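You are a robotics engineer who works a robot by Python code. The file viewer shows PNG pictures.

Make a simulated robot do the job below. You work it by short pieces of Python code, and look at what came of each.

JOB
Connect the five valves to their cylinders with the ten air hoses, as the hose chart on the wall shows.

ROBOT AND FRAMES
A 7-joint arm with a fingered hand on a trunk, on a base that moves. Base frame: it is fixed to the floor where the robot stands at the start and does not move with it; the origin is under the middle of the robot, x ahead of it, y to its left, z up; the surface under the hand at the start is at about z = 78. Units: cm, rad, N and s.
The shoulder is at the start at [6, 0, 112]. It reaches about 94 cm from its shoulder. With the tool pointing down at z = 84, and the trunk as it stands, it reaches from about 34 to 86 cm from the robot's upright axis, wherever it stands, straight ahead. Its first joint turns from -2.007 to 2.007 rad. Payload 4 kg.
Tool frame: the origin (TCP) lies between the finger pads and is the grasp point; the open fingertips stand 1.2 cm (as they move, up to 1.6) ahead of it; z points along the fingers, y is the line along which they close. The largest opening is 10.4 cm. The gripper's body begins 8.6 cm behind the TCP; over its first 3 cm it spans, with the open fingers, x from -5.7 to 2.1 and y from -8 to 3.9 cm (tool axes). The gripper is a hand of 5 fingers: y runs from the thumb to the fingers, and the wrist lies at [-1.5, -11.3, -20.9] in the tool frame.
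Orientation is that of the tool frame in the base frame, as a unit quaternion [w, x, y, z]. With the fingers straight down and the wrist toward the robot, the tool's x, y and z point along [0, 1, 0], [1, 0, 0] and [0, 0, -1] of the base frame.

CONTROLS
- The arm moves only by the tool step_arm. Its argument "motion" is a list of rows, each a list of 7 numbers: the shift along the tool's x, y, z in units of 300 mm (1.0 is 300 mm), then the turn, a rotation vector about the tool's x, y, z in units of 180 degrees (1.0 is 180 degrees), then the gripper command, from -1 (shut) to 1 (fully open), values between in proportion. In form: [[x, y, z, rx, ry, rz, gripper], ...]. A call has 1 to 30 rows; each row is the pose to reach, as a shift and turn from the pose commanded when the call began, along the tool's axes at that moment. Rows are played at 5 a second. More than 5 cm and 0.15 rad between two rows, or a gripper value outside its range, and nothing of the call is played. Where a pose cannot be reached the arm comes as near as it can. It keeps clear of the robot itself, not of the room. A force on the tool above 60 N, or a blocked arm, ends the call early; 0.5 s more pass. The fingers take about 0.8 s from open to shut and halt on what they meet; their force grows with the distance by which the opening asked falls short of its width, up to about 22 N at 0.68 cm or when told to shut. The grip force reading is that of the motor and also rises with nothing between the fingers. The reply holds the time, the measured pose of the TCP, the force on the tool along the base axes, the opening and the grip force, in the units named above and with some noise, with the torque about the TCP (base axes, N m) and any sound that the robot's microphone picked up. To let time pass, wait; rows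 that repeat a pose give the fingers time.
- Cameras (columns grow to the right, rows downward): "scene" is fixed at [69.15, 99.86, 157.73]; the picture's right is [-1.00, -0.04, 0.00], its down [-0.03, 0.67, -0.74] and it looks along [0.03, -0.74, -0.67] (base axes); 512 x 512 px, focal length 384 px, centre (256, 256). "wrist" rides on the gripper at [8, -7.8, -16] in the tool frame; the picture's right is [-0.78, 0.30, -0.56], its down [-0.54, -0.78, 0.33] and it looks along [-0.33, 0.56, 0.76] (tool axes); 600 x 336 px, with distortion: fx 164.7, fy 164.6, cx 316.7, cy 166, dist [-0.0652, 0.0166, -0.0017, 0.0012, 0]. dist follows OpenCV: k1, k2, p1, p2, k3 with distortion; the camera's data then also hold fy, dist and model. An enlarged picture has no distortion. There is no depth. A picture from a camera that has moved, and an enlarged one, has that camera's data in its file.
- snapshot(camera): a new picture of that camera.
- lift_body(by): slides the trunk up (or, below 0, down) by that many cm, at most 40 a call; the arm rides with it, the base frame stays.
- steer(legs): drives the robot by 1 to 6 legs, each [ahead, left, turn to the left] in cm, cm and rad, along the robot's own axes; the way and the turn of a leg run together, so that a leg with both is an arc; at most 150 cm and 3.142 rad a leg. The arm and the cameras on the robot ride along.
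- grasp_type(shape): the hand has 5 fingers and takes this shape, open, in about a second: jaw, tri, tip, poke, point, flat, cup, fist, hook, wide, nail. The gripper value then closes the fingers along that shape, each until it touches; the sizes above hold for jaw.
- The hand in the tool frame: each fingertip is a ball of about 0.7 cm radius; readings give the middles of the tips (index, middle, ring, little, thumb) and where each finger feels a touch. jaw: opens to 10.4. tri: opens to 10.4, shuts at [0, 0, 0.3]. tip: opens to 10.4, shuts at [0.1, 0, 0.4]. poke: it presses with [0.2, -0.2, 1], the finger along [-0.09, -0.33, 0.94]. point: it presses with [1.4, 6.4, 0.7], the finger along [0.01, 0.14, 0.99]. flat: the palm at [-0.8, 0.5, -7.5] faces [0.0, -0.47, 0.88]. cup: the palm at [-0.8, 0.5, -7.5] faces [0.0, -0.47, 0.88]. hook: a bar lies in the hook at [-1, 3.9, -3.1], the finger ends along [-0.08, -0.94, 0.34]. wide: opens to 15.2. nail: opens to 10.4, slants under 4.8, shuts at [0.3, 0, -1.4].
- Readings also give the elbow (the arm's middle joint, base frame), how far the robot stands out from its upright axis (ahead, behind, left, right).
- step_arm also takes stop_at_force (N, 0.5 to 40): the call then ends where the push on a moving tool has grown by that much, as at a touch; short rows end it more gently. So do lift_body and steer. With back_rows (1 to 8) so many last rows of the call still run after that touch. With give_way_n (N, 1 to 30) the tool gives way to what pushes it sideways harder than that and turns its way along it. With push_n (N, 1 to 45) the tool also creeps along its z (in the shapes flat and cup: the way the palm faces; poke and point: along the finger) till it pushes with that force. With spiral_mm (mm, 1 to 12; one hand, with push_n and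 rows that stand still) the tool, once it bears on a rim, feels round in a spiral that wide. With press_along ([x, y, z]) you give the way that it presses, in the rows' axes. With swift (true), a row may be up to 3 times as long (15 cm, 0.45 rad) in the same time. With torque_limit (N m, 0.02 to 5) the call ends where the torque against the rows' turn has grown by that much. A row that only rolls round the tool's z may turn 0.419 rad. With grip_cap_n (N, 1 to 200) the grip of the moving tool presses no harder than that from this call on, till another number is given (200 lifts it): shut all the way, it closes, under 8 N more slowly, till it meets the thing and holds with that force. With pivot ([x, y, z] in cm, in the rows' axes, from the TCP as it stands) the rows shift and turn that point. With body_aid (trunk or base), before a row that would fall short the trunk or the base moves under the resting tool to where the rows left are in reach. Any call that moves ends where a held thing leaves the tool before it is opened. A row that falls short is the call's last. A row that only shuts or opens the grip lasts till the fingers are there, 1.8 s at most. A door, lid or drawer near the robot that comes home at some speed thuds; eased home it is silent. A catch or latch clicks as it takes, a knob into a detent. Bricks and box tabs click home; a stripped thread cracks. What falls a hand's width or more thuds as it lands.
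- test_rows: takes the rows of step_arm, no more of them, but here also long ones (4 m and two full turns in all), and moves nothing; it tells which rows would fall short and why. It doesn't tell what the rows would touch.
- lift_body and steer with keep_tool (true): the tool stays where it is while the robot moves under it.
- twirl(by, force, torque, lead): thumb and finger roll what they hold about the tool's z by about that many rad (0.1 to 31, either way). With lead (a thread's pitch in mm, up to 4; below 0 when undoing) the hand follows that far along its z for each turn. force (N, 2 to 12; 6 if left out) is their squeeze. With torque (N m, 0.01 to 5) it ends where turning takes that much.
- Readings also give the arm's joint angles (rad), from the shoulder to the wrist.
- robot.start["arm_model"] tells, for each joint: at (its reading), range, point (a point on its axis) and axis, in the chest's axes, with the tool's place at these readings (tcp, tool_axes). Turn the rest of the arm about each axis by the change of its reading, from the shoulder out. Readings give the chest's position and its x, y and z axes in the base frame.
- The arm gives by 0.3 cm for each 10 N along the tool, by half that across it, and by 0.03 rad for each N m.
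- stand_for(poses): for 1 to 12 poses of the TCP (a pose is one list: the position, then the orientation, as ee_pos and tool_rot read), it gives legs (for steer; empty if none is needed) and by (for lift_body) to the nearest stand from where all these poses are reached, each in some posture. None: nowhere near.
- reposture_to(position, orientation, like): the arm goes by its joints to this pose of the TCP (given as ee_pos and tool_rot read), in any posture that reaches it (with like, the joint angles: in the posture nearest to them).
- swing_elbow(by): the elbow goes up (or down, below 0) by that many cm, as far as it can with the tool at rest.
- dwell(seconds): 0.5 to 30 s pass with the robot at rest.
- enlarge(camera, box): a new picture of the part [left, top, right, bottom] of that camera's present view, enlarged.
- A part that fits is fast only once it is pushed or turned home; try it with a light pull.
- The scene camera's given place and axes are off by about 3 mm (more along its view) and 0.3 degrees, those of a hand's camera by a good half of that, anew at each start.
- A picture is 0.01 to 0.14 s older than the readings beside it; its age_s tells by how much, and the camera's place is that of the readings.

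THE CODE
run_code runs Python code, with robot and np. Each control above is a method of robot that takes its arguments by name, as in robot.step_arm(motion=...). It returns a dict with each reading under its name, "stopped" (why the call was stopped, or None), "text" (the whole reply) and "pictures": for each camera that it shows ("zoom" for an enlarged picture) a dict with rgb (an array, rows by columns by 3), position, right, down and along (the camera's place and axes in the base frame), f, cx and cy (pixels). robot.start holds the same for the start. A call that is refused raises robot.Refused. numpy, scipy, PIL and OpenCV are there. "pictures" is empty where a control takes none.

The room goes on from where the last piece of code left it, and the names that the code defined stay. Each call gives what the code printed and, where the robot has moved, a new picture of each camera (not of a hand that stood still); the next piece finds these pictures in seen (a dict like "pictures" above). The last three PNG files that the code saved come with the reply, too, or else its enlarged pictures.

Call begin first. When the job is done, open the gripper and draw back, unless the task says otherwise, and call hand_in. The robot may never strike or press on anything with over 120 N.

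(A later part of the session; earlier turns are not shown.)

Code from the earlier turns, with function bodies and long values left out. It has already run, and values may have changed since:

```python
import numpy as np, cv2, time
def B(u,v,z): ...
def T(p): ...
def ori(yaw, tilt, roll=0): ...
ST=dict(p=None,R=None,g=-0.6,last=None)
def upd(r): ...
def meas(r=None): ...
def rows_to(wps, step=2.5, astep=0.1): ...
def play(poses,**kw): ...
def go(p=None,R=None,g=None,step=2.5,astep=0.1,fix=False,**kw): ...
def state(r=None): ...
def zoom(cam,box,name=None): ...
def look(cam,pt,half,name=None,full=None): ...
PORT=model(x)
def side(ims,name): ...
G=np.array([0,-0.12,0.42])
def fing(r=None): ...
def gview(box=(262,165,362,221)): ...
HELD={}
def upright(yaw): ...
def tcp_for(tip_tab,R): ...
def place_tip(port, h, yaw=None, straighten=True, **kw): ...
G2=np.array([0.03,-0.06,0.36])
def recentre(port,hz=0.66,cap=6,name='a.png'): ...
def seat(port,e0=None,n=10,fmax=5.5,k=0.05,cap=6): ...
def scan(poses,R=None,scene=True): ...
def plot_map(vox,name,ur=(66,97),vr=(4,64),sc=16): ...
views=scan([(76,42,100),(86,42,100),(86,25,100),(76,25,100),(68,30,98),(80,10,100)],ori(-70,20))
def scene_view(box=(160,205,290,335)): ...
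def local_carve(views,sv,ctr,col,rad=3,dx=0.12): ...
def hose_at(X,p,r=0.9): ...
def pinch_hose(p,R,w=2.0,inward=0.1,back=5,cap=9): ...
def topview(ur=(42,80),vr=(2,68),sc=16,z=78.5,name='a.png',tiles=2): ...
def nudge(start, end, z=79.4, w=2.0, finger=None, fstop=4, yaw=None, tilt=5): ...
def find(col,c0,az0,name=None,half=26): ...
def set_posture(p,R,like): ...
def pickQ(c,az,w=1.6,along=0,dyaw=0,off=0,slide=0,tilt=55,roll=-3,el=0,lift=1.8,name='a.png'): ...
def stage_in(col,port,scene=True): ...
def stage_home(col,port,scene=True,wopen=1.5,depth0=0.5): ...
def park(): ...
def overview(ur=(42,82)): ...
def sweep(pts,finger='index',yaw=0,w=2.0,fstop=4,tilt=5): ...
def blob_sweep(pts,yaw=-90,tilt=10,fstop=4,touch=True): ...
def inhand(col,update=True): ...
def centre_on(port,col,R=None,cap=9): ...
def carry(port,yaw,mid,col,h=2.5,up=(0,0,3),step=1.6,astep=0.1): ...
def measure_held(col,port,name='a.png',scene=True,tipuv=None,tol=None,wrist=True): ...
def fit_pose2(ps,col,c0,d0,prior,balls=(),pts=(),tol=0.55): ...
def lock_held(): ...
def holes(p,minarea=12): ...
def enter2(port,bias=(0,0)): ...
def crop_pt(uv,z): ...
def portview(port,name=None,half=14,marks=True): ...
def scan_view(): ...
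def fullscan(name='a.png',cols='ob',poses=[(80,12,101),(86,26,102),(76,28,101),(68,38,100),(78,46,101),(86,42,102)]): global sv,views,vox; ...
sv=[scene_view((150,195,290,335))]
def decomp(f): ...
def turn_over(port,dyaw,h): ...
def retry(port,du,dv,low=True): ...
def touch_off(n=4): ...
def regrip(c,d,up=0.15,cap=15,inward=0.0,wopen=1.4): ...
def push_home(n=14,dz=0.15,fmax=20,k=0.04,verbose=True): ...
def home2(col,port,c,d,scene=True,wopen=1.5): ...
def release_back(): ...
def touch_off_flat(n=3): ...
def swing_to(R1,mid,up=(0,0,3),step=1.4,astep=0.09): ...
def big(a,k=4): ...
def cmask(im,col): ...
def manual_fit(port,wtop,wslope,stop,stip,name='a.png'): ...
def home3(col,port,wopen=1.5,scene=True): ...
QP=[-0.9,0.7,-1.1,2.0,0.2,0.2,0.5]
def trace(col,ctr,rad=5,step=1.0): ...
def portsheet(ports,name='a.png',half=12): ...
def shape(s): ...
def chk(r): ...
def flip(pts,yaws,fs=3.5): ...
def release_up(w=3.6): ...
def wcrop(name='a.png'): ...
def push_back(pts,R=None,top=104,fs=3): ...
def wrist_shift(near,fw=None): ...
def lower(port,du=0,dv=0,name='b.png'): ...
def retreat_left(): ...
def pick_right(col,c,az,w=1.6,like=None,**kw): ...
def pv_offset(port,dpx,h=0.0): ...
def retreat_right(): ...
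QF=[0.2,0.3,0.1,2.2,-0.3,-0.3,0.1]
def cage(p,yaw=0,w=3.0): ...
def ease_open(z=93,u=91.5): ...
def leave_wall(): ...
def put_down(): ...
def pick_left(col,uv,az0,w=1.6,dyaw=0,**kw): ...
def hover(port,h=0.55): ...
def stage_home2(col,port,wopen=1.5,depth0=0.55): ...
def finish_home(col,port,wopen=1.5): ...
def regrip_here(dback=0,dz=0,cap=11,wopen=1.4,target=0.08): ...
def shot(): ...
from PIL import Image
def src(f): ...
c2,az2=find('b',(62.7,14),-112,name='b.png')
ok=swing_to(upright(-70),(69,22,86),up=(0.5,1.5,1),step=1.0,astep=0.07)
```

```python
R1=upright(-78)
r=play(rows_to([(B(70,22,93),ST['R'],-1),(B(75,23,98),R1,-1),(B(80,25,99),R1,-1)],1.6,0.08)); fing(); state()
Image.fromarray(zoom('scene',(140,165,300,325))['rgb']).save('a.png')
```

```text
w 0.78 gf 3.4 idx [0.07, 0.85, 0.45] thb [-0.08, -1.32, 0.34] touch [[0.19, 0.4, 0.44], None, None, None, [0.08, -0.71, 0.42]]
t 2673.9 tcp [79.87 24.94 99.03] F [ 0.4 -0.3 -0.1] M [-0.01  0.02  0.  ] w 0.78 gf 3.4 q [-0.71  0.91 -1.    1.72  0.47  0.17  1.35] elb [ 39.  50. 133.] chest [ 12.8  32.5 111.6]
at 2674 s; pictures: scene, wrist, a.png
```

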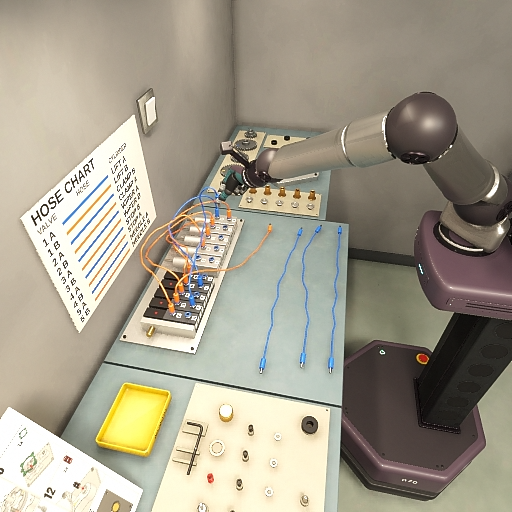

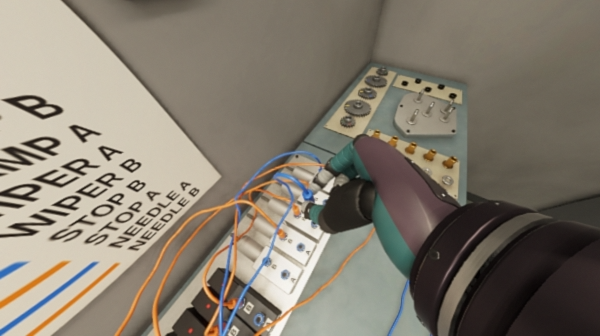

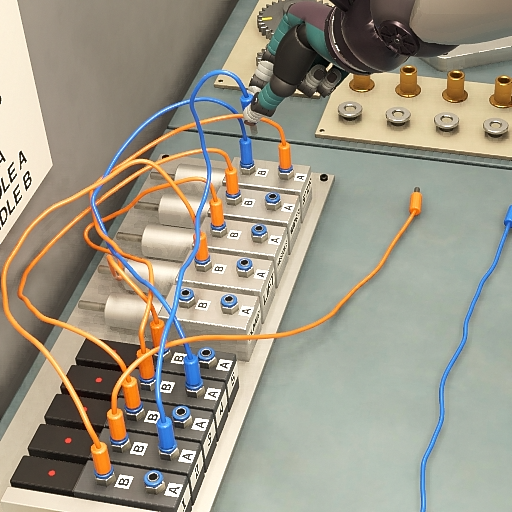

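```python
R1=upright(-80)
p1=tcp_for(PORT['CLAMPB']+[0,0,2.5],R1); print(p1)
r=play(rows_to([(B(85,29,99),R1,-1),(B(86,33,96),R1,-1),(B(*(p1+[0.3,0,3])),R1,-1)],1.2,0.08)); fing(); state()
Image.fromarray(zoom('scene',(140,175,290,325))['rgb']).save('a.png')
```

```text
[84.341 33.756 89.474]
  w 0.78 gf 3.3 idx [0.07, 0.85, 0.45] thb [-0.08, -1.32, 0.34] touch [[0.21, 0.45, 0.55], None, None, None, [0.09, -0.73, 0.46]]
t 2677.5 tcp [84.58 33.65 92.4 ] F [-1.  -0.1 -0.5] M [-0.    0.01 -0.01] w 0.78 gf 3.3 q [-0.83  1.23 -1.08  1.49  0.55  0.34  1.63] elb [ 41.  57. 123.] chest [ 12.8  32.5 111.6]
at 2678 s; pictures: scene, wrist, a.png
```

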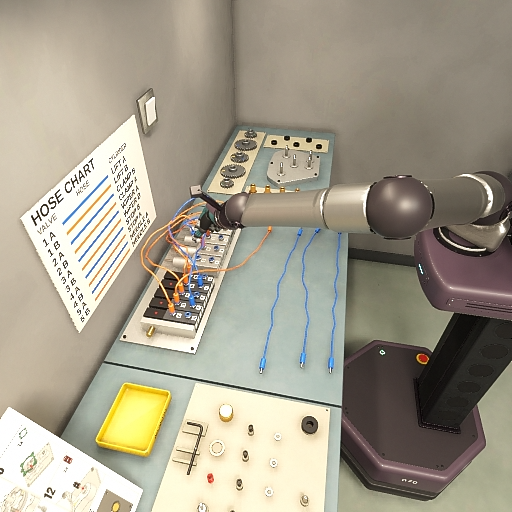

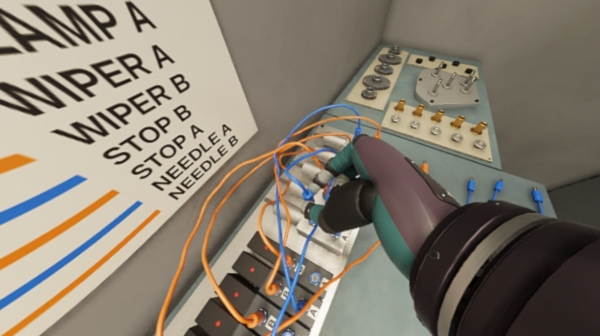

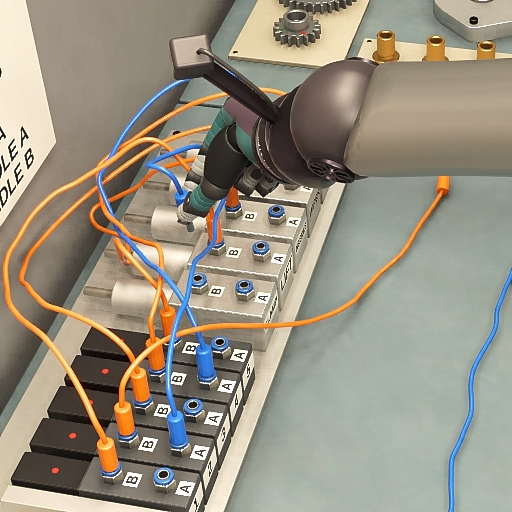

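```python
mp,mR=meas()
Image.fromarray(look('scene',T(mp)+(0,0,-2),34)['rgb']).resize((800,800),Image.LANCZOS).save('a.png')
Image.fromarray(gview((225,125,385,305))['rgb']).resize((1200,672),Image.LANCZOS).save('b.png')
```

```text
at 2678 s; pictures: a.png, b.png
```

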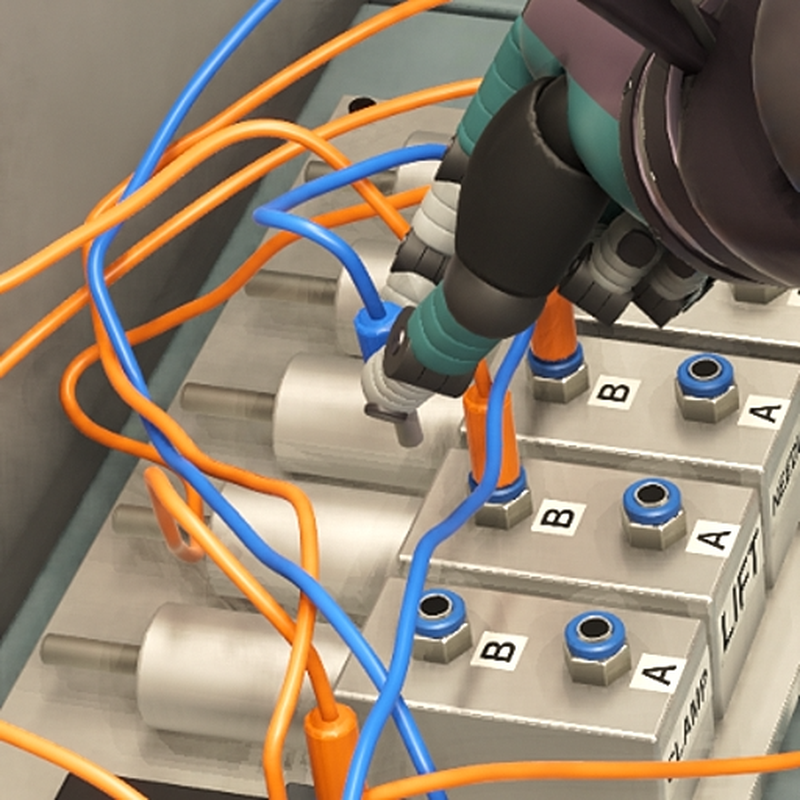

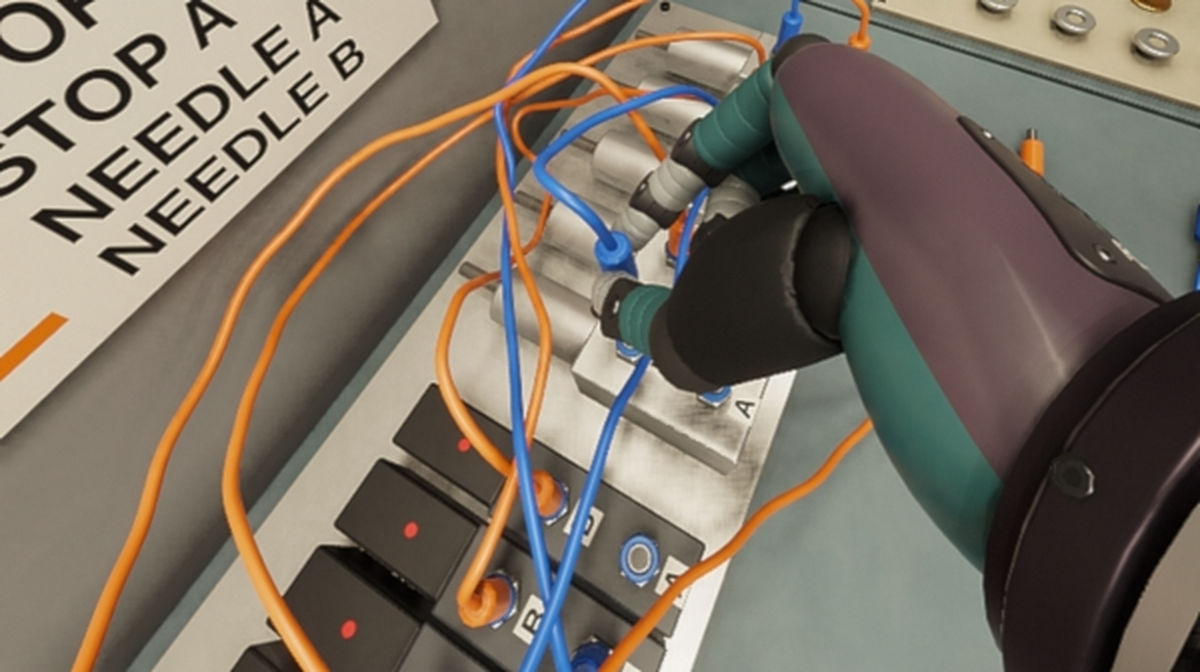

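```python
r=play(rows_to([(B(86,33,96),R1,-1),(B(84,28,100),R1,-1),(B(79,25,100),R1,-1),(B(76,29,98),R1,-1),(B(76,35,95),R1,-1)],1.6,0.08)); fing(); state()
Image.fromarray(zoom('scene',(140,175,290,325))['rgb']).save('a.png')
Image.fromarray(gview((205,115,385,315))['rgb']).resize((1200,672),Image.LANCZOS).save('b.png')
```

```text
w 0.78 gf 2.7 idx [0.07, 0.85, 0.45] thb [-0.08, -1.32, 0.34] touch [[0.26, 0.38, 0.54], None, None, None, [0.03, -0.72, 0.51]]
t 2682.2 tcp [76.17 35.04 95.03] F [-0.6  0.9 -0.2] M [0.02 0.01 0.01] w 0.78 gf 2.7 q [-1.05  1.1  -1.14  1.8   0.57  0.27  1.58] elb [ 34.  59. 127.] chest [ 12.7  32.6 111.4]
at 2682 s; pictures: scene, wrist, a.png, b.png
```

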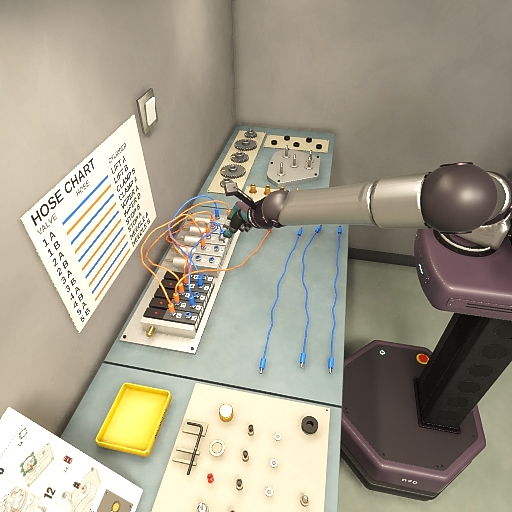

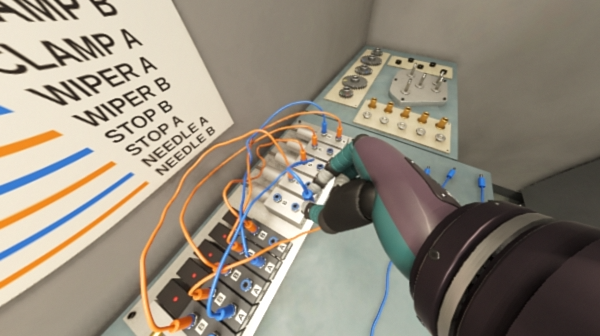

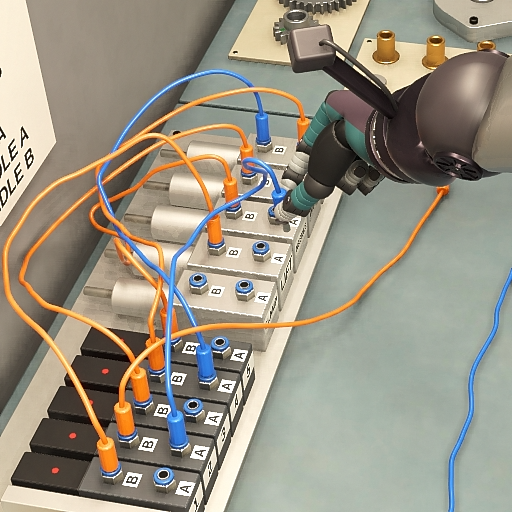

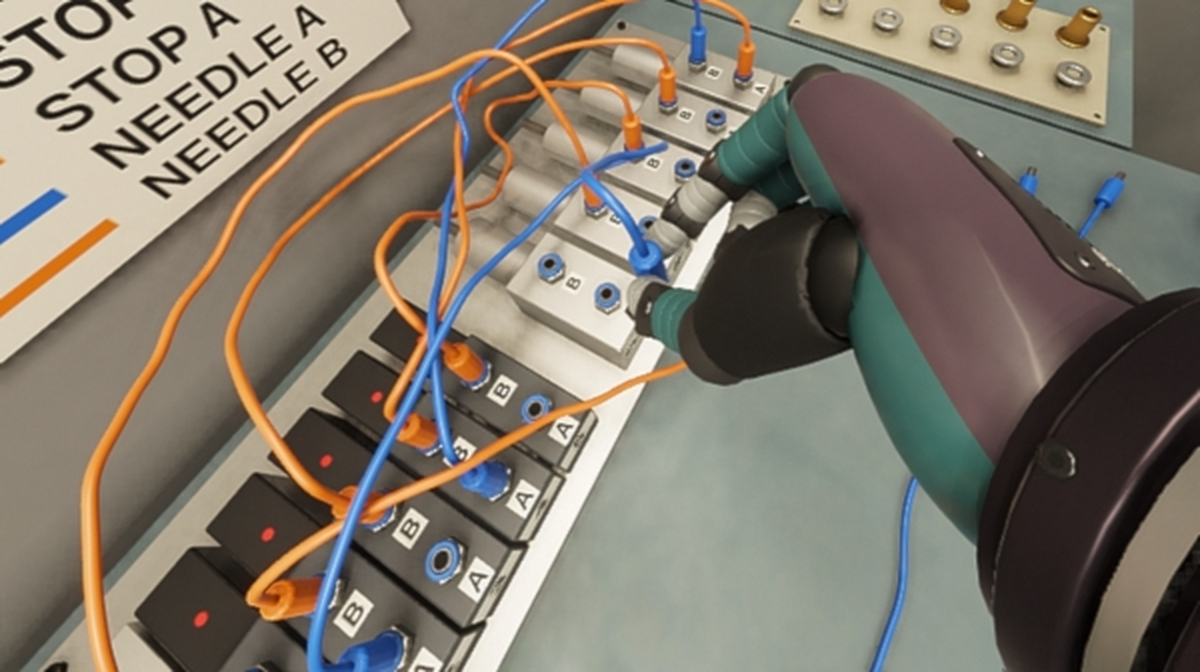

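```python
p1=tcp_for(PORT['CLAMPB']+[0,0,2.0],R1)
r=play(rows_to([(B(77,35,90),R1,-1),(B(81,34.7,p1[2]),R1,-1),(B(*p1),R1,-1)],1.0,0.08)); fing(); state()
Image.fromarray(zoom('scene',(140,195,260,315))['rgb']).save('b.png')
Image.fromarray(gview((205,115,385,315))['rgb']).resize((1200,672),Image.LANCZOS).save('c.png')
e,d=measure_held('b','CLAMPB')
```

```text
w 0.79 gf 2.8 idx [0.07, 0.85, 0.45] thb [-0.08, -1.32, 0.34] touch [[0.16, 0.36, 0.56], None, None, None, [0.08, -0.67, 0.4]]
t 2685.8 tcp [84.4  33.75 88.97] F [-0.4  0.2 -0.9] M [-0.02  0.02 -0.02] w 0.79 gf 2.8 q [-0.83  1.31 -1.06  1.48  0.61  0.31  1.63] elb [ 42.  57. 121.] chest [ 12.7  32.6 111.4]
  align 1 [-0.02  0.24 -0.  ] res 0.002
  align 3 [0.02 0.04 0.01] res 0.008
  tip-port [-0.26  0.14  1.93] lean [-6.9 -1.4] c [ 0.03 -0.19  0.55] d [-0.686  0.004  0.728] off 0.12 n [80, 53]
at 2686 s; pictures: scene, wrist, b.png, c.png, a.png
```

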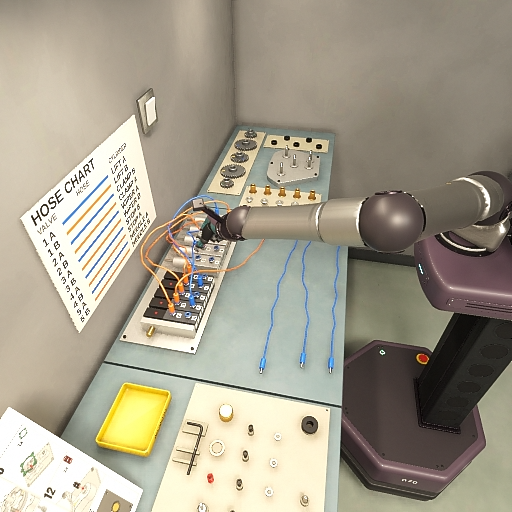

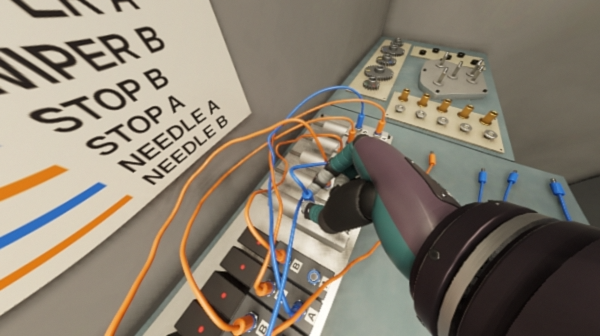

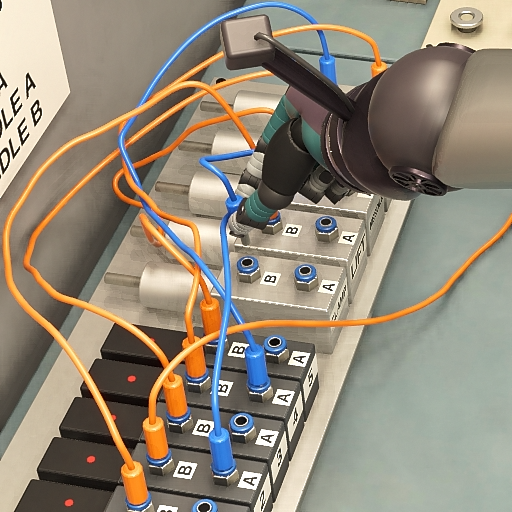

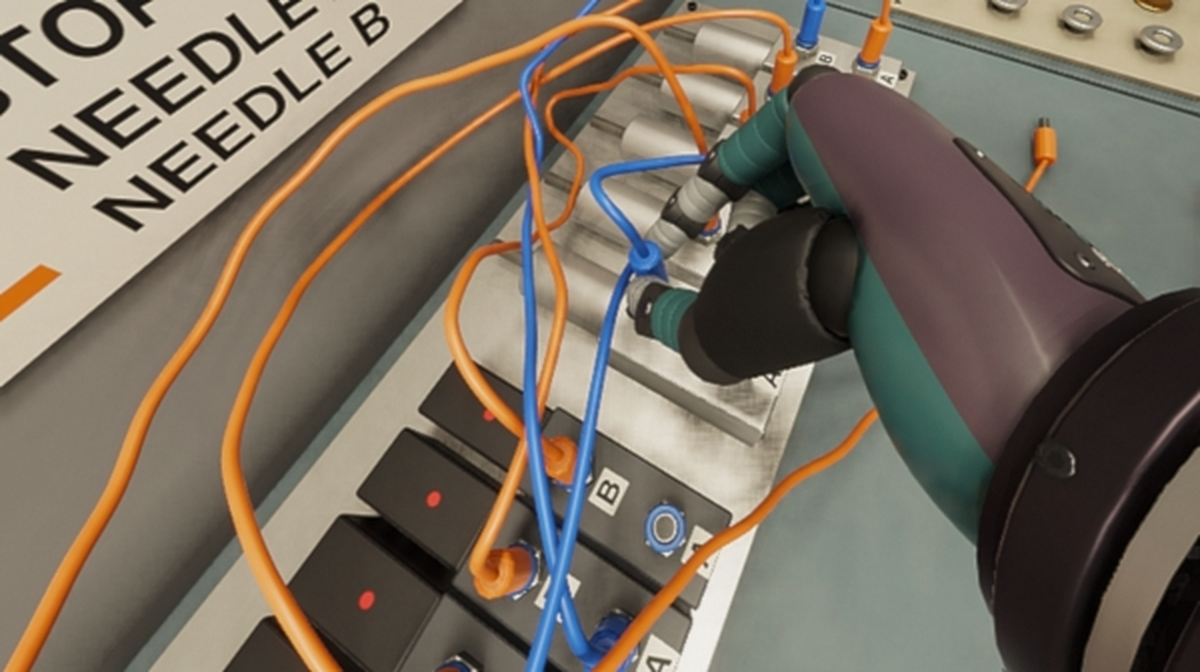

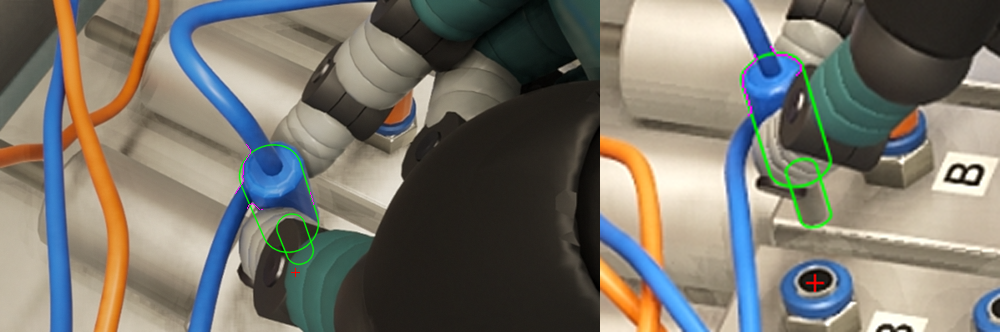

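```python
hover('CLAMPB',0.6); fing()
e,d=measure_held('b','CLAMPB')
```

```text
align 1 [-0.08  0.23 -0.  ] res 0.002
[-0.1  -0.06  0.69]
  w 0.8 gf 2.5 idx [0.07, 0.85, 0.45] thb [-0.08, -1.32, 0.34] touch [[0.15, 0.46, 0.53], None, None, None, [0.14, -0.69, 0.42]]
  align 1 [-0.08  0.23 -0.  ] res 0.002
  align 1 [ 0.03  0.02 -0.01] res 0.0
  tip-port [-0.07  0.01  0.6 ] lean [-0.1 -0.2] c [-0.   -0.26  0.64] d [-0.688  0.007  0.726] off 0.17 n [71, 55]
at 2687 s; pictures: scene, wrist, b.png, a.png
```

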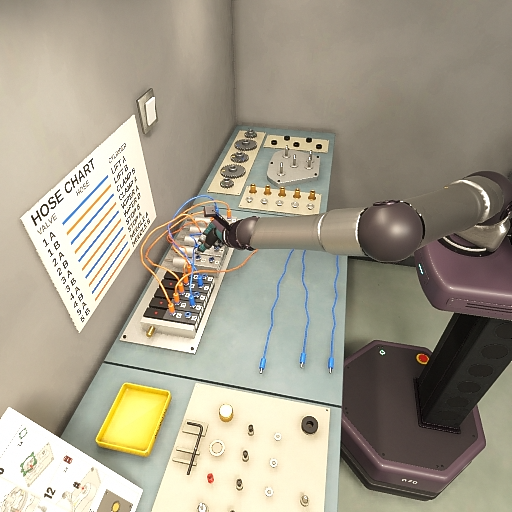

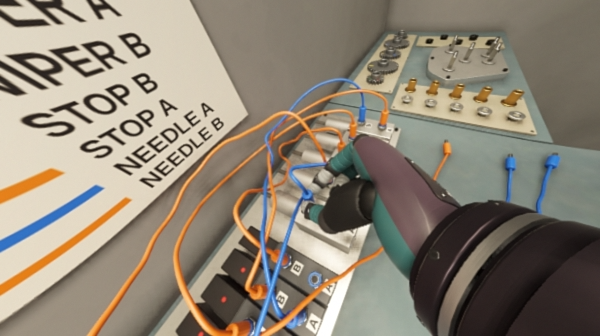

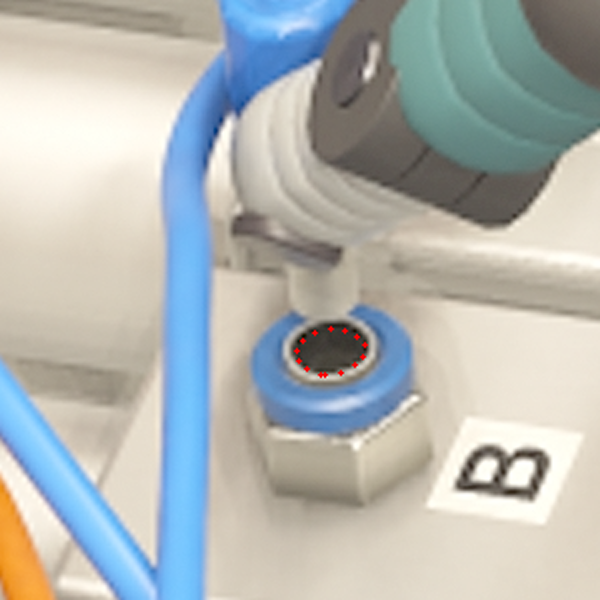

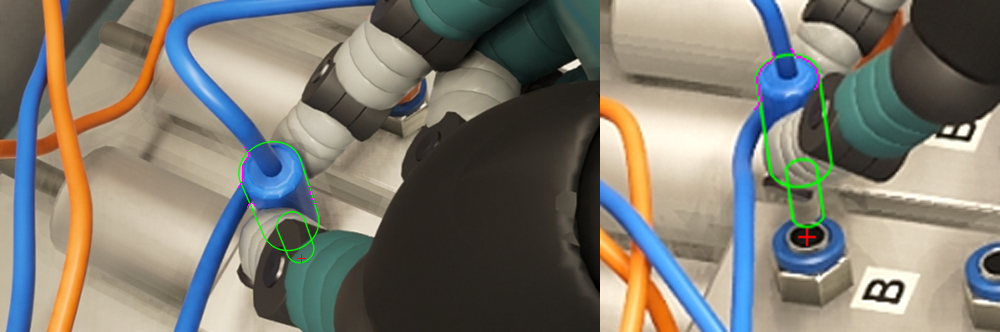

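```python
uv=pv_offset('CLAMPB',(-3.5,-28.5),0.62)
du,dv=-0.5*(uv[0]-0.07),-0.5*(uv[1]+0.01)
lower('CLAMPB',du,dv)
```

```text
J [[-54.1, -17.4, -5.9], [-7.4, 37.8, -42.0]] tip offset [ 0.02 -0.06]
STOPPED: stopped in row 11: the force on the tool changed by as much as was asked; the commanded pose now lies on the row's line, as far along as the tool got
 lowered by 0.99 [-0.12  0.17 -0.35] [-1.2  1.   0.1]
  w 0.85 gf 3.1 idx [0.07, 0.85, 0.45] thb [-0.05, -1.33, 0.28] touch [[0.2, 0.35, 0.46], None, None, None, [0.11, -0.87, 0.41]]
at 2690 s; pictures: scene, wrist, b.png
```

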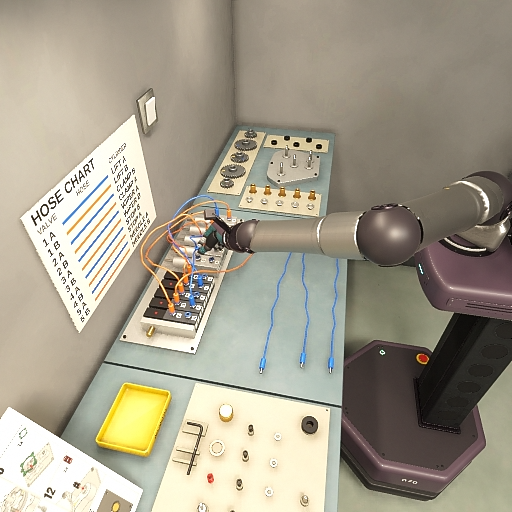

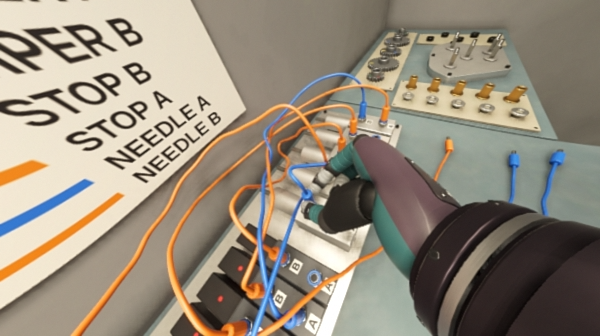

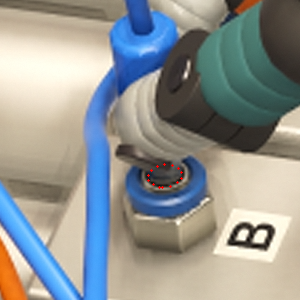

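```python
HELD['tight']=False
dep=seat('CLAMPB',(0,0),cap=7); print(dep); fing()
n,o=touch_off(3)
portview('CLAMPB','b.png',marks=False)
```

```text
seat [-0.11  0.17 -0.34] [-0.3  0.7  1.6] 0.85 2.8 []
   seat [-0.27  0.27 -0.41] [-0.6  0.1  3.7] 0.76 7.5 []
   seat [-0.25  0.24 -0.46] [-0.7  0.4  4.8] 0.73 7.3 []
   seat [-0.12  0.15 -0.39] [-0.8  0.5  5.6] 0.73 7.1 []
0.3943200832642333
  w 0.73 gf 7.1 idx [0.18, 0.74, 0.33] thb [0.05, -1.31, 0.27] touch [[0.2, 0.37, 0.5], None, None, None, [0.16, -0.76, 0.4]]
  touch normals [0.31 0.35] gf 6.9 w 0.69
at 2696 s; pictures: scene, wrist, b.png
```

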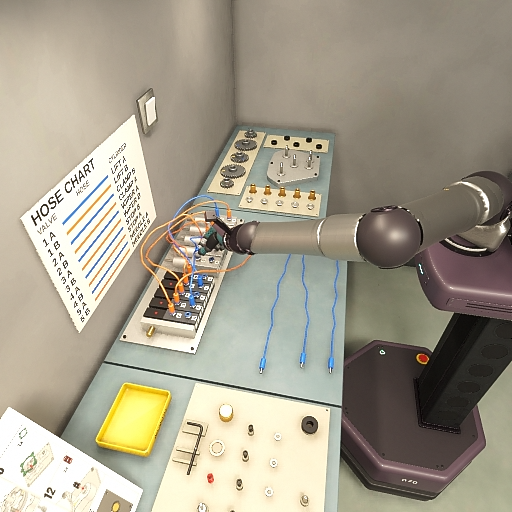

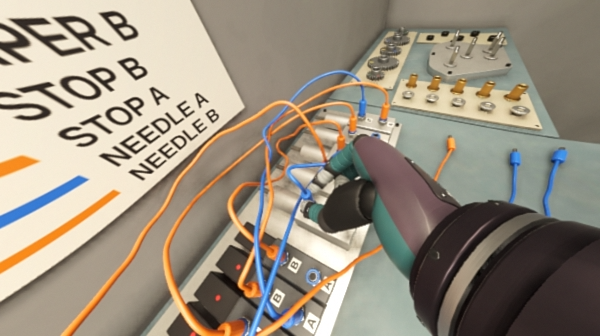

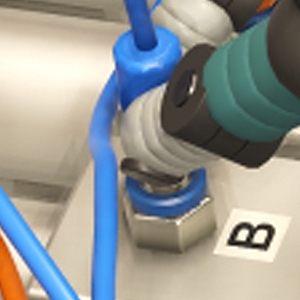

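```python
ok=stage_home2('b','CLAMPB',1.5,depth0=0.5); print(ok); state()
```

```text
align 1 [-0.08  0.32 -0.01] res 0.003
  align 1 [ 0.03  0.03 -0.02] res 0.0
   CLAMPB tip-port [ 0.   -0.01 -0.21] lean [-0.8 -0.5] n [184, 91]
  touch normals [-0.31 -0.36] gf 4.3 w 0.2
  touch normals [-0.34  0.13] gf 4.1 w 0.39
  touch normals [ 0.   -0.06] gf 4.1 w 0.23
  w 0.28 gf 10.9 idx [0.09, 0.87, 0.58] thb [0.01, -1.27, 0.26] touch [[0.03, 0.49, 0.39], None, None, None, [0.03, -0.68, 0.33]]
   [84.4  33.63 87.02] tips [84.69 33.88 86.75] F [-0.6  0.6  0.3] 0.28 10.9 []
   [84.26 33.58 86.83] tips [84.54 33.84 86.56] F [-0.7 -0.4  4.1] 0.28 11.0 []
   [84.26 33.56 86.78] tips [84.62 33.78 86.56] F [-0.6 -0.4  5. ] 0.28 10.5 []
   [84.16 33.58 86.69] tips [84.51 33.8  86.47] F [-0.5  0.   6.1] 0.28 11.0 []
   [84.1  33.51 86.59] tips [84.47 33.75 86.37] F [-0.2  0.3  9.4] 0.28 10.7 []
   [84.12 33.59 86.56] tips [84.55 33.82 86.39] F [ 0.3 -0.1 11. ] 0.28 11.3 []
   [84.21 33.42 86.49] tips [84.64 33.65 86.32] F [-0.7 -0.1 11.6] 0.25 10.8 []
   [84.23 33.58 86.37] tips [84.65 33.8  86.2 ] F [ 0.1  0.4 11.7] 0.25 11.0 []
   [84.14 33.5  86.12] tips [84.59 33.76 86.  ] F [0.1 0.3 9.2] 0.25 11.2 ['heard: snap']
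   [84.11 33.48 86.07] tips [84.49 33.79 85.96] F [-0.3  0.4 10.7] 0.25 11.1 []
  tug CLAMPB True [-0.4  0.6 -3.9] rise 0.16 []
RESULT CLAMPB snap True tug True
True
t 2734.1 tcp [82.43 33.31 86.8 ] F [-0.3 -0.4 -0.2] M [-0.01 -0.01 -0.02] w 1.38 gf 0.1 q [-0.86  1.34 -1.    1.61  0.68  0.08  1.67] elb [ 41.  58. 120.] chest [ 12.6  32.6 111.5]
at 2734 s; pictures: scene, wrist, a.png, c.png
```

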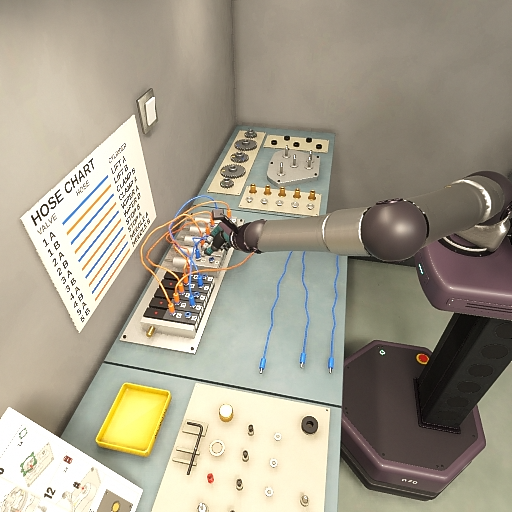

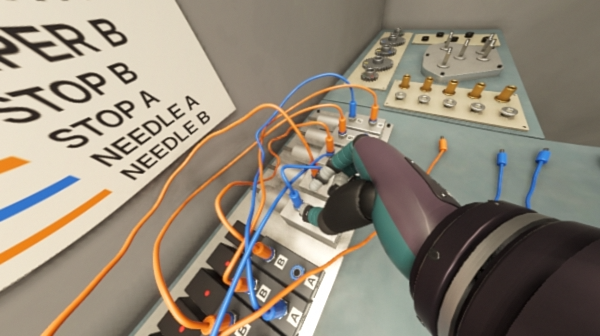

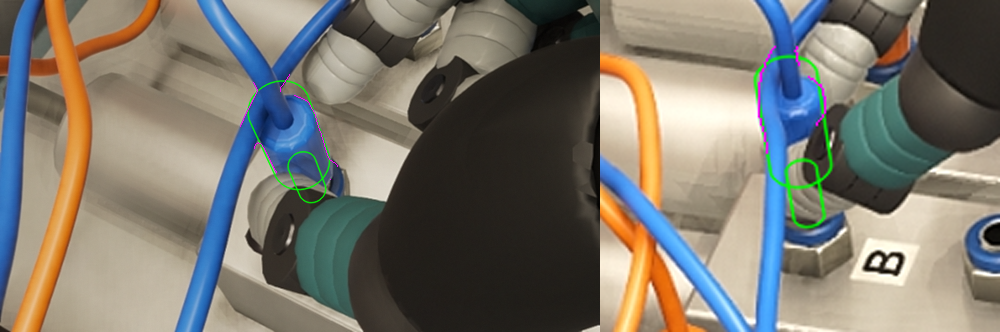

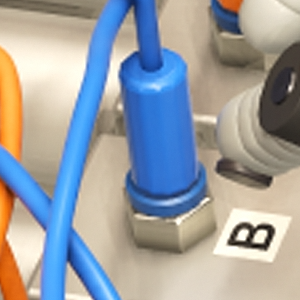

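```python
chk(go(T(ST['p'])+(-4,0.5,1),step=1.0,stop_at_force=2.5))
chk(go(T(ST['p'])+(-4,-1,4),step=1.2,stop_at_force=2.5))
Image.fromarray(zoom('scene',(140,195,270,325))['rgb']).save('c.png')
chk(go(T(ST['p'])+(-3,-2,10),step=1.5,stop_at_force=3))
chk(go((64,4,106),ori(-40,20),step=3.5)); upd(robot.dwell(seconds=0.5)); state()
overview()
```

```text
t 2747.8 tcp [ 63.82   3.96 105.97] F [0.2 0.1 0.2] M [-0.05  0.01  0.01] w 1.38 gf 0.0 q [ 1.46  0.53  0.95  1.79 -0.35  0.36  0.37] elb [ 21.  15. 142.] chest [ 12.6  32.4 111.6]
at 2748 s; pictures: scene, wrist, c.png, a.png, b.png
```

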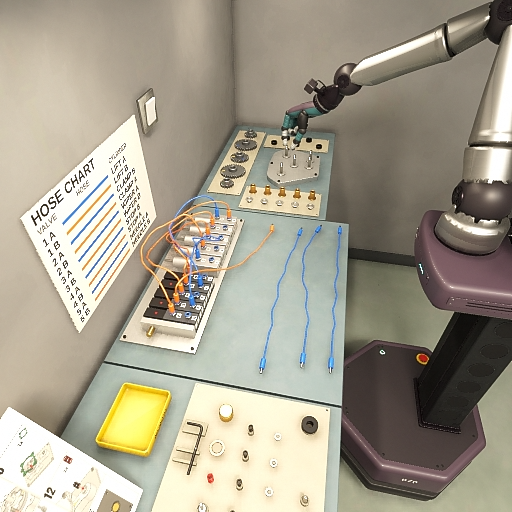

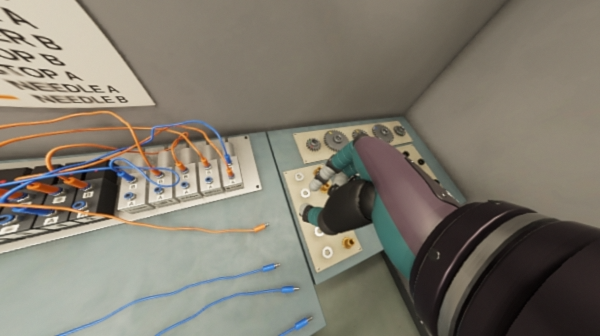

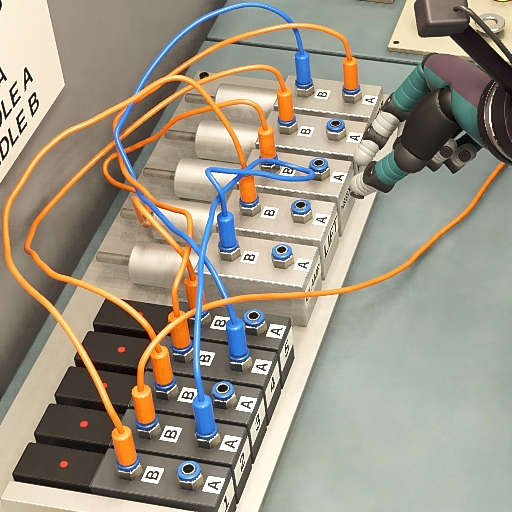

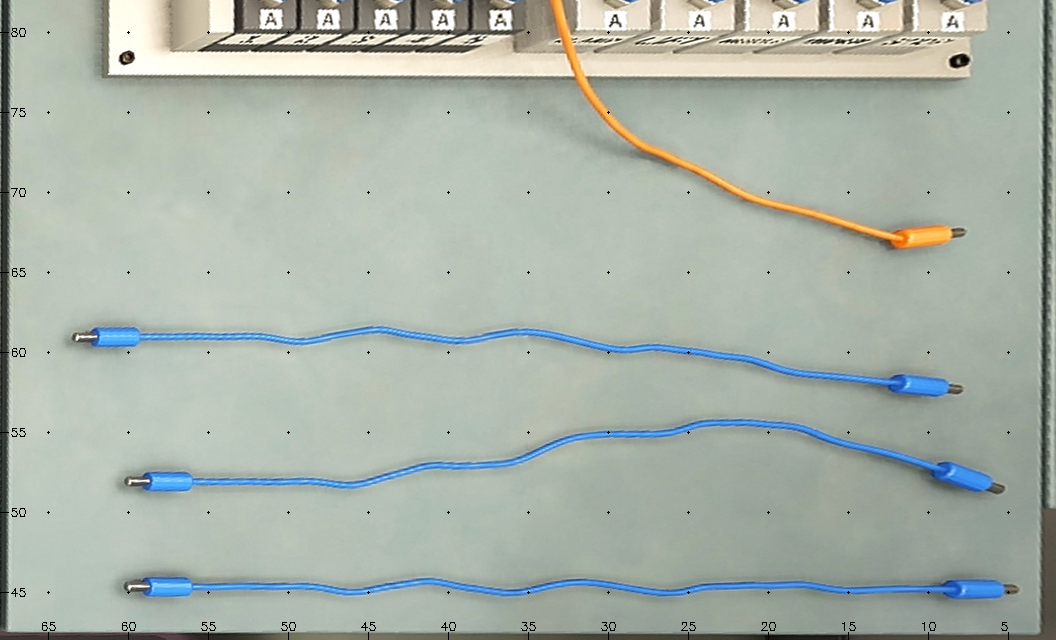

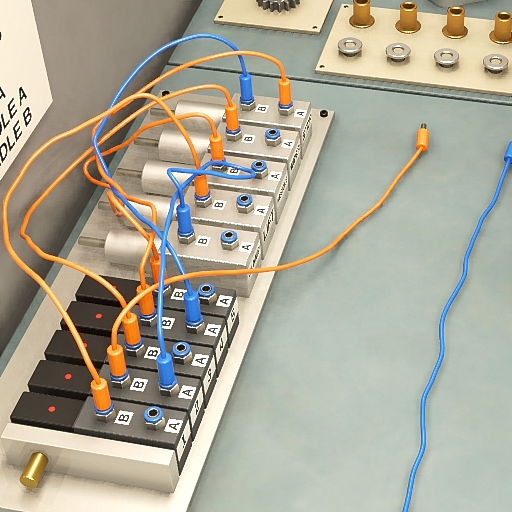

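```python
for f in [fullscan,trace,pinch_hose]: src(f)
set_posture((62,10,112),ori(-40,20),QP)
fullscan(cols='bo',poses=[(76,14,104),(76,24,106),(62,30,105),(60,44,105),(74,40,106)]) if False else None
```

```text
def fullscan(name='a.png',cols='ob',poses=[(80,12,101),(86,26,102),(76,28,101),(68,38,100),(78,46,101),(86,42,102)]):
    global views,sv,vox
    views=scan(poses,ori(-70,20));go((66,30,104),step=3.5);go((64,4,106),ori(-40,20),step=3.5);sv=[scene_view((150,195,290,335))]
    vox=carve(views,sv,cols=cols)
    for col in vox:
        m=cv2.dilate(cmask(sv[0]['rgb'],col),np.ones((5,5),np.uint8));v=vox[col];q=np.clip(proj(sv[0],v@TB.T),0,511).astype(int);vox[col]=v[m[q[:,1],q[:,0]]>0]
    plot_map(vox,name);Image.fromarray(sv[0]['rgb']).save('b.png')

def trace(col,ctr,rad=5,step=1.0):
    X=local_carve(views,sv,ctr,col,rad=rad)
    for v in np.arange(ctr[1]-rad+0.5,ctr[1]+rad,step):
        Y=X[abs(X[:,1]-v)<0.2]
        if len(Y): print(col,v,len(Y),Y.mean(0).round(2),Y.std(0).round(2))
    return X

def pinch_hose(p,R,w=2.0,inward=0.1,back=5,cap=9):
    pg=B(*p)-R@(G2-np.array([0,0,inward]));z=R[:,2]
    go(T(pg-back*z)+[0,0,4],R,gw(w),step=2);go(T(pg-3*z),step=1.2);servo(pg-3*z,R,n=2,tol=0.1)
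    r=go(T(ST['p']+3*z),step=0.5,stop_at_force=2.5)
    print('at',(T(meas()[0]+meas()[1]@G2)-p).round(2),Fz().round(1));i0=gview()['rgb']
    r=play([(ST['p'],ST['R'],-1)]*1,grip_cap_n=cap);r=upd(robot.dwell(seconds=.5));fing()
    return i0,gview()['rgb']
at 2752 s; pictures: scene, wrist
```

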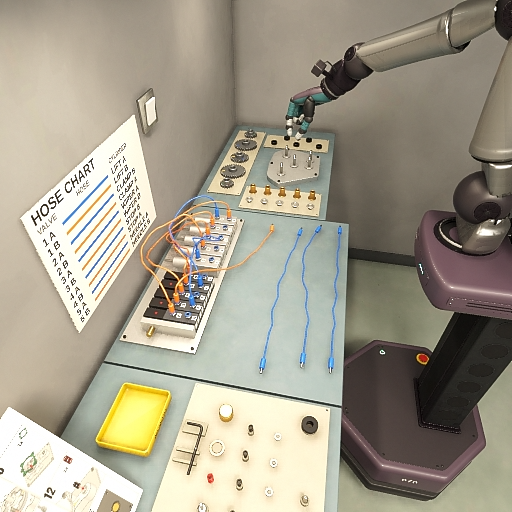

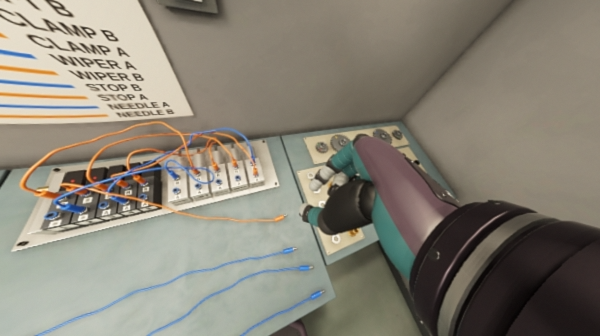

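```python
fullscan(cols='bo',poses=[(78,10,104),(84,20,105),(74,22,101),(66,30,100),(74,40,104),(84,34,106)])
```

```text
at 2769 s; pictures: scene, wrist, a.png, b.png
```

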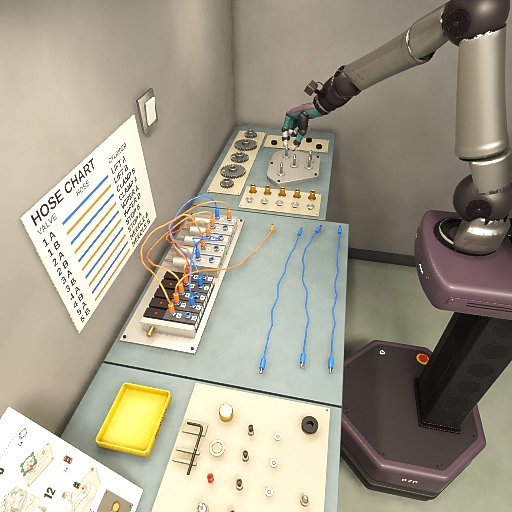

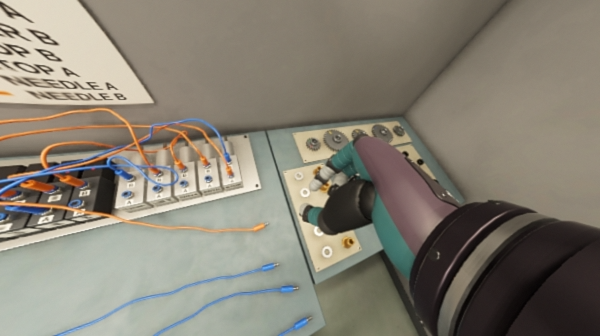

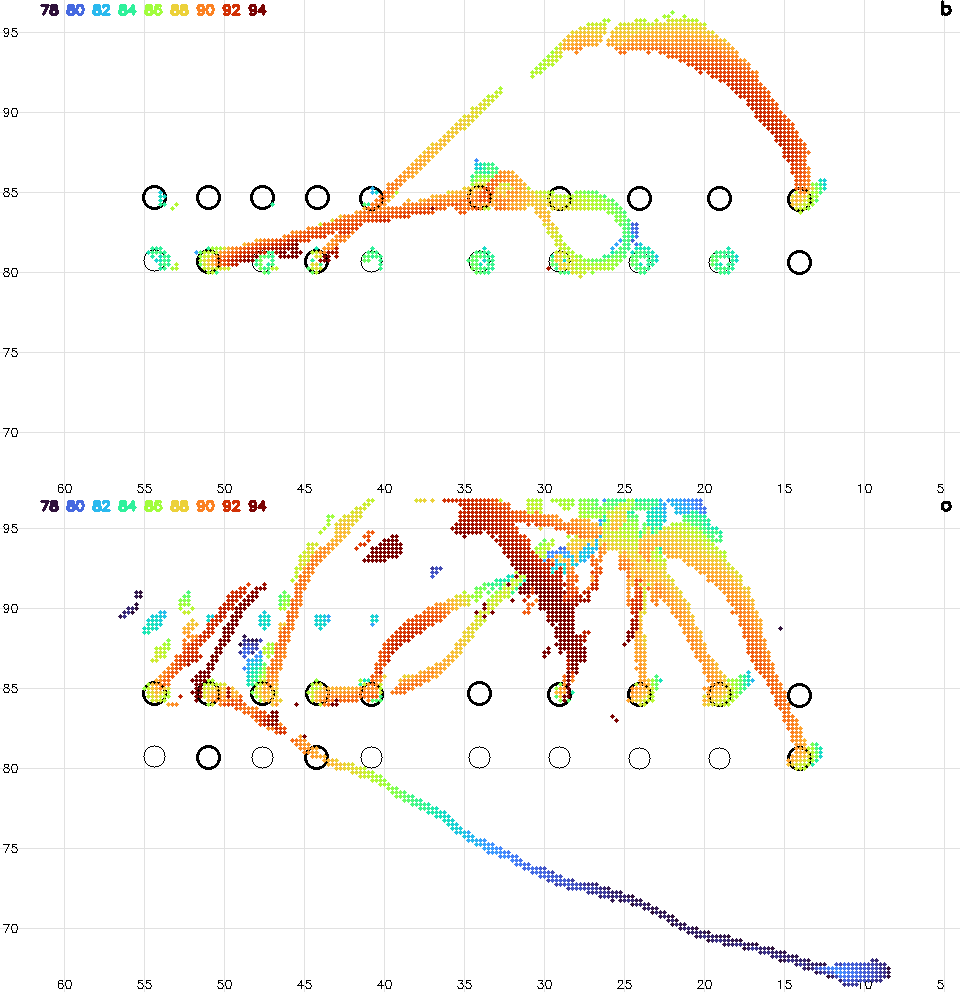

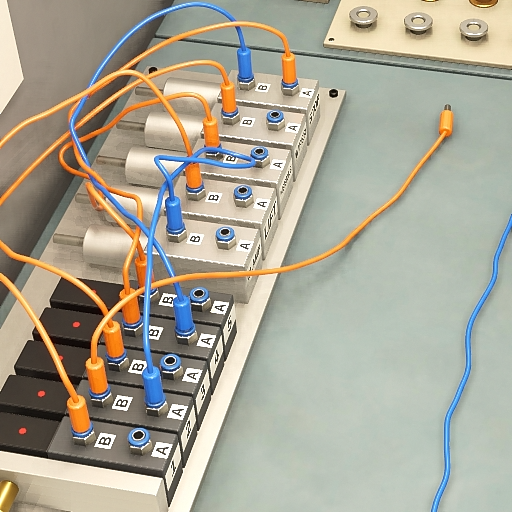

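```python
X=local_carve(views,sv,(82,28,87),'b',rad=5)
X=X[X[:,2]>84.9]
for v in np.arange(24,32,0.5):
    for lo,hi in ((78,82.6),(82.6,88)):
        Y=X[(abs(X[:,1]-v)<0.15)&(X[:,0]>lo)&(X[:,0]<=hi)]
        if len(Y): print(v,len(Y),Y.mean(0).round(2),Y.std(0).round(2))
```

```text
24.5 13 [80.51 24.52 85.06] [0.15 0.06 0.08]
25.0 1 [80.96 25.04 85.  ] [0. 0. 0.]
25.0 11 [83.51 25.01 85.07] [0.1  0.05 0.08]
25.5 93 [80.61 25.54 85.39] [0.16 0.1  0.28]
25.5 88 [83.73 25.53 85.19] [0.27 0.1  0.16]
26.0 175 [80.43 26.   85.56] [0.2  0.1  0.39]
26.0 122 [84.15 26.01 85.34] [0.24 0.1  0.23]
26.5 198 [80.34 26.48 85.69] [0.18 0.1  0.49]
26.5 133 [84.37 26.49 85.64] [0.24 0.1  0.3 ]
27.0 138 [80.35 27.02 85.74] [0.19 0.06 0.5 ]
27.0 125 [84.47 27.02 85.81] [0.26 0.06 0.46]
27.5 143 [80.45 27.51 85.89] [0.25 0.06 0.56]
27.5 166 [84.47 27.5  86.03] [0.29 0.06 0.53]
28.0 170 [80.55 27.98 86.21] [0.37 0.06 0.54]
28.0 147 [84.47 27.98 86.31] [0.28 0.06 0.48]
28.5 324 [80.8  28.52 86.57] [0.44 0.1  0.48]
28.5 191 [84.41 28.51 86.65] [0.24 0.1  0.47]
29.0 326 [81.31 29.01 86.99] [0.62 0.1  0.56]
29.0 170 [84.39 29.   86.93] [0.24 0.1  0.45]
29.5 139 [82.01 29.44 87.01] [0.6  0.09 0.75]
29.5 309 [83.82 29.49 87.18] [0.79 0.1  0.46]
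30.0 316 [83.96 30.02 87.6 ] [0.6  0.06 0.58]
30.5 213 [84.45 30.5  87.6 ] [0.4  0.06 0.59]
31.0 226 [84.77 30.98 87.75] [0.3  0.06 0.64]
31.5 592 [85.   31.53 87.96] [0.48 0.1  0.93]
at 2769 s; pictures: none, as the robot has not moved
```

```python
Rf=ori(0,0,-20)
chk(go((62,20,110),ori(-10,10),step=3.5))
set_posture((68,27,102),Rf,QF); state()
i0,i1=pinch_hose(np.array([80.4,27.0,84.95]),Rf,w=1.8,cap=4)
side([i0[40:300,150:450],i1[40:300,150:450]],'b.png'); state()
Image.fromarray(look('scene',(81,28,87),36)['rgb']).save('a.png')
```

```text
t 2773.9 tcp [ 67.99  26.89 101.99] F [-0.3 -0.6  0. ] M [ 0.03  0.01 -0.03] w 1.38 gf 0.2 q [ 0.4   0.3   0.21  2.16 -0.45 -0.32  0.27] elb [ 28.  28. 145.] chest [ 12.7  32.4 111.6]
at [ 0.04 -0.06  0.06] [-0.1 -0.3  0.7]
  w 0.02 gf 3.9 idx [0.17, 0.6, 0.44] thb [0.0, -0.74, 0.36] touch None
t 2780.8 tcp [80.37 26.92 85.36] F [ 0.1 -0.4  0. ] M [-0.02 -0.01  0.01] w 0.02 gf 3.9 q [ 0.2   0.94  0.05  1.72 -0.24 -0.51  0.09] elb [ 46.  27. 132.] chest [ 12.7  32.4 111.5]
at 2781 s; pictures: scene, wrist, b.png, a.png
```

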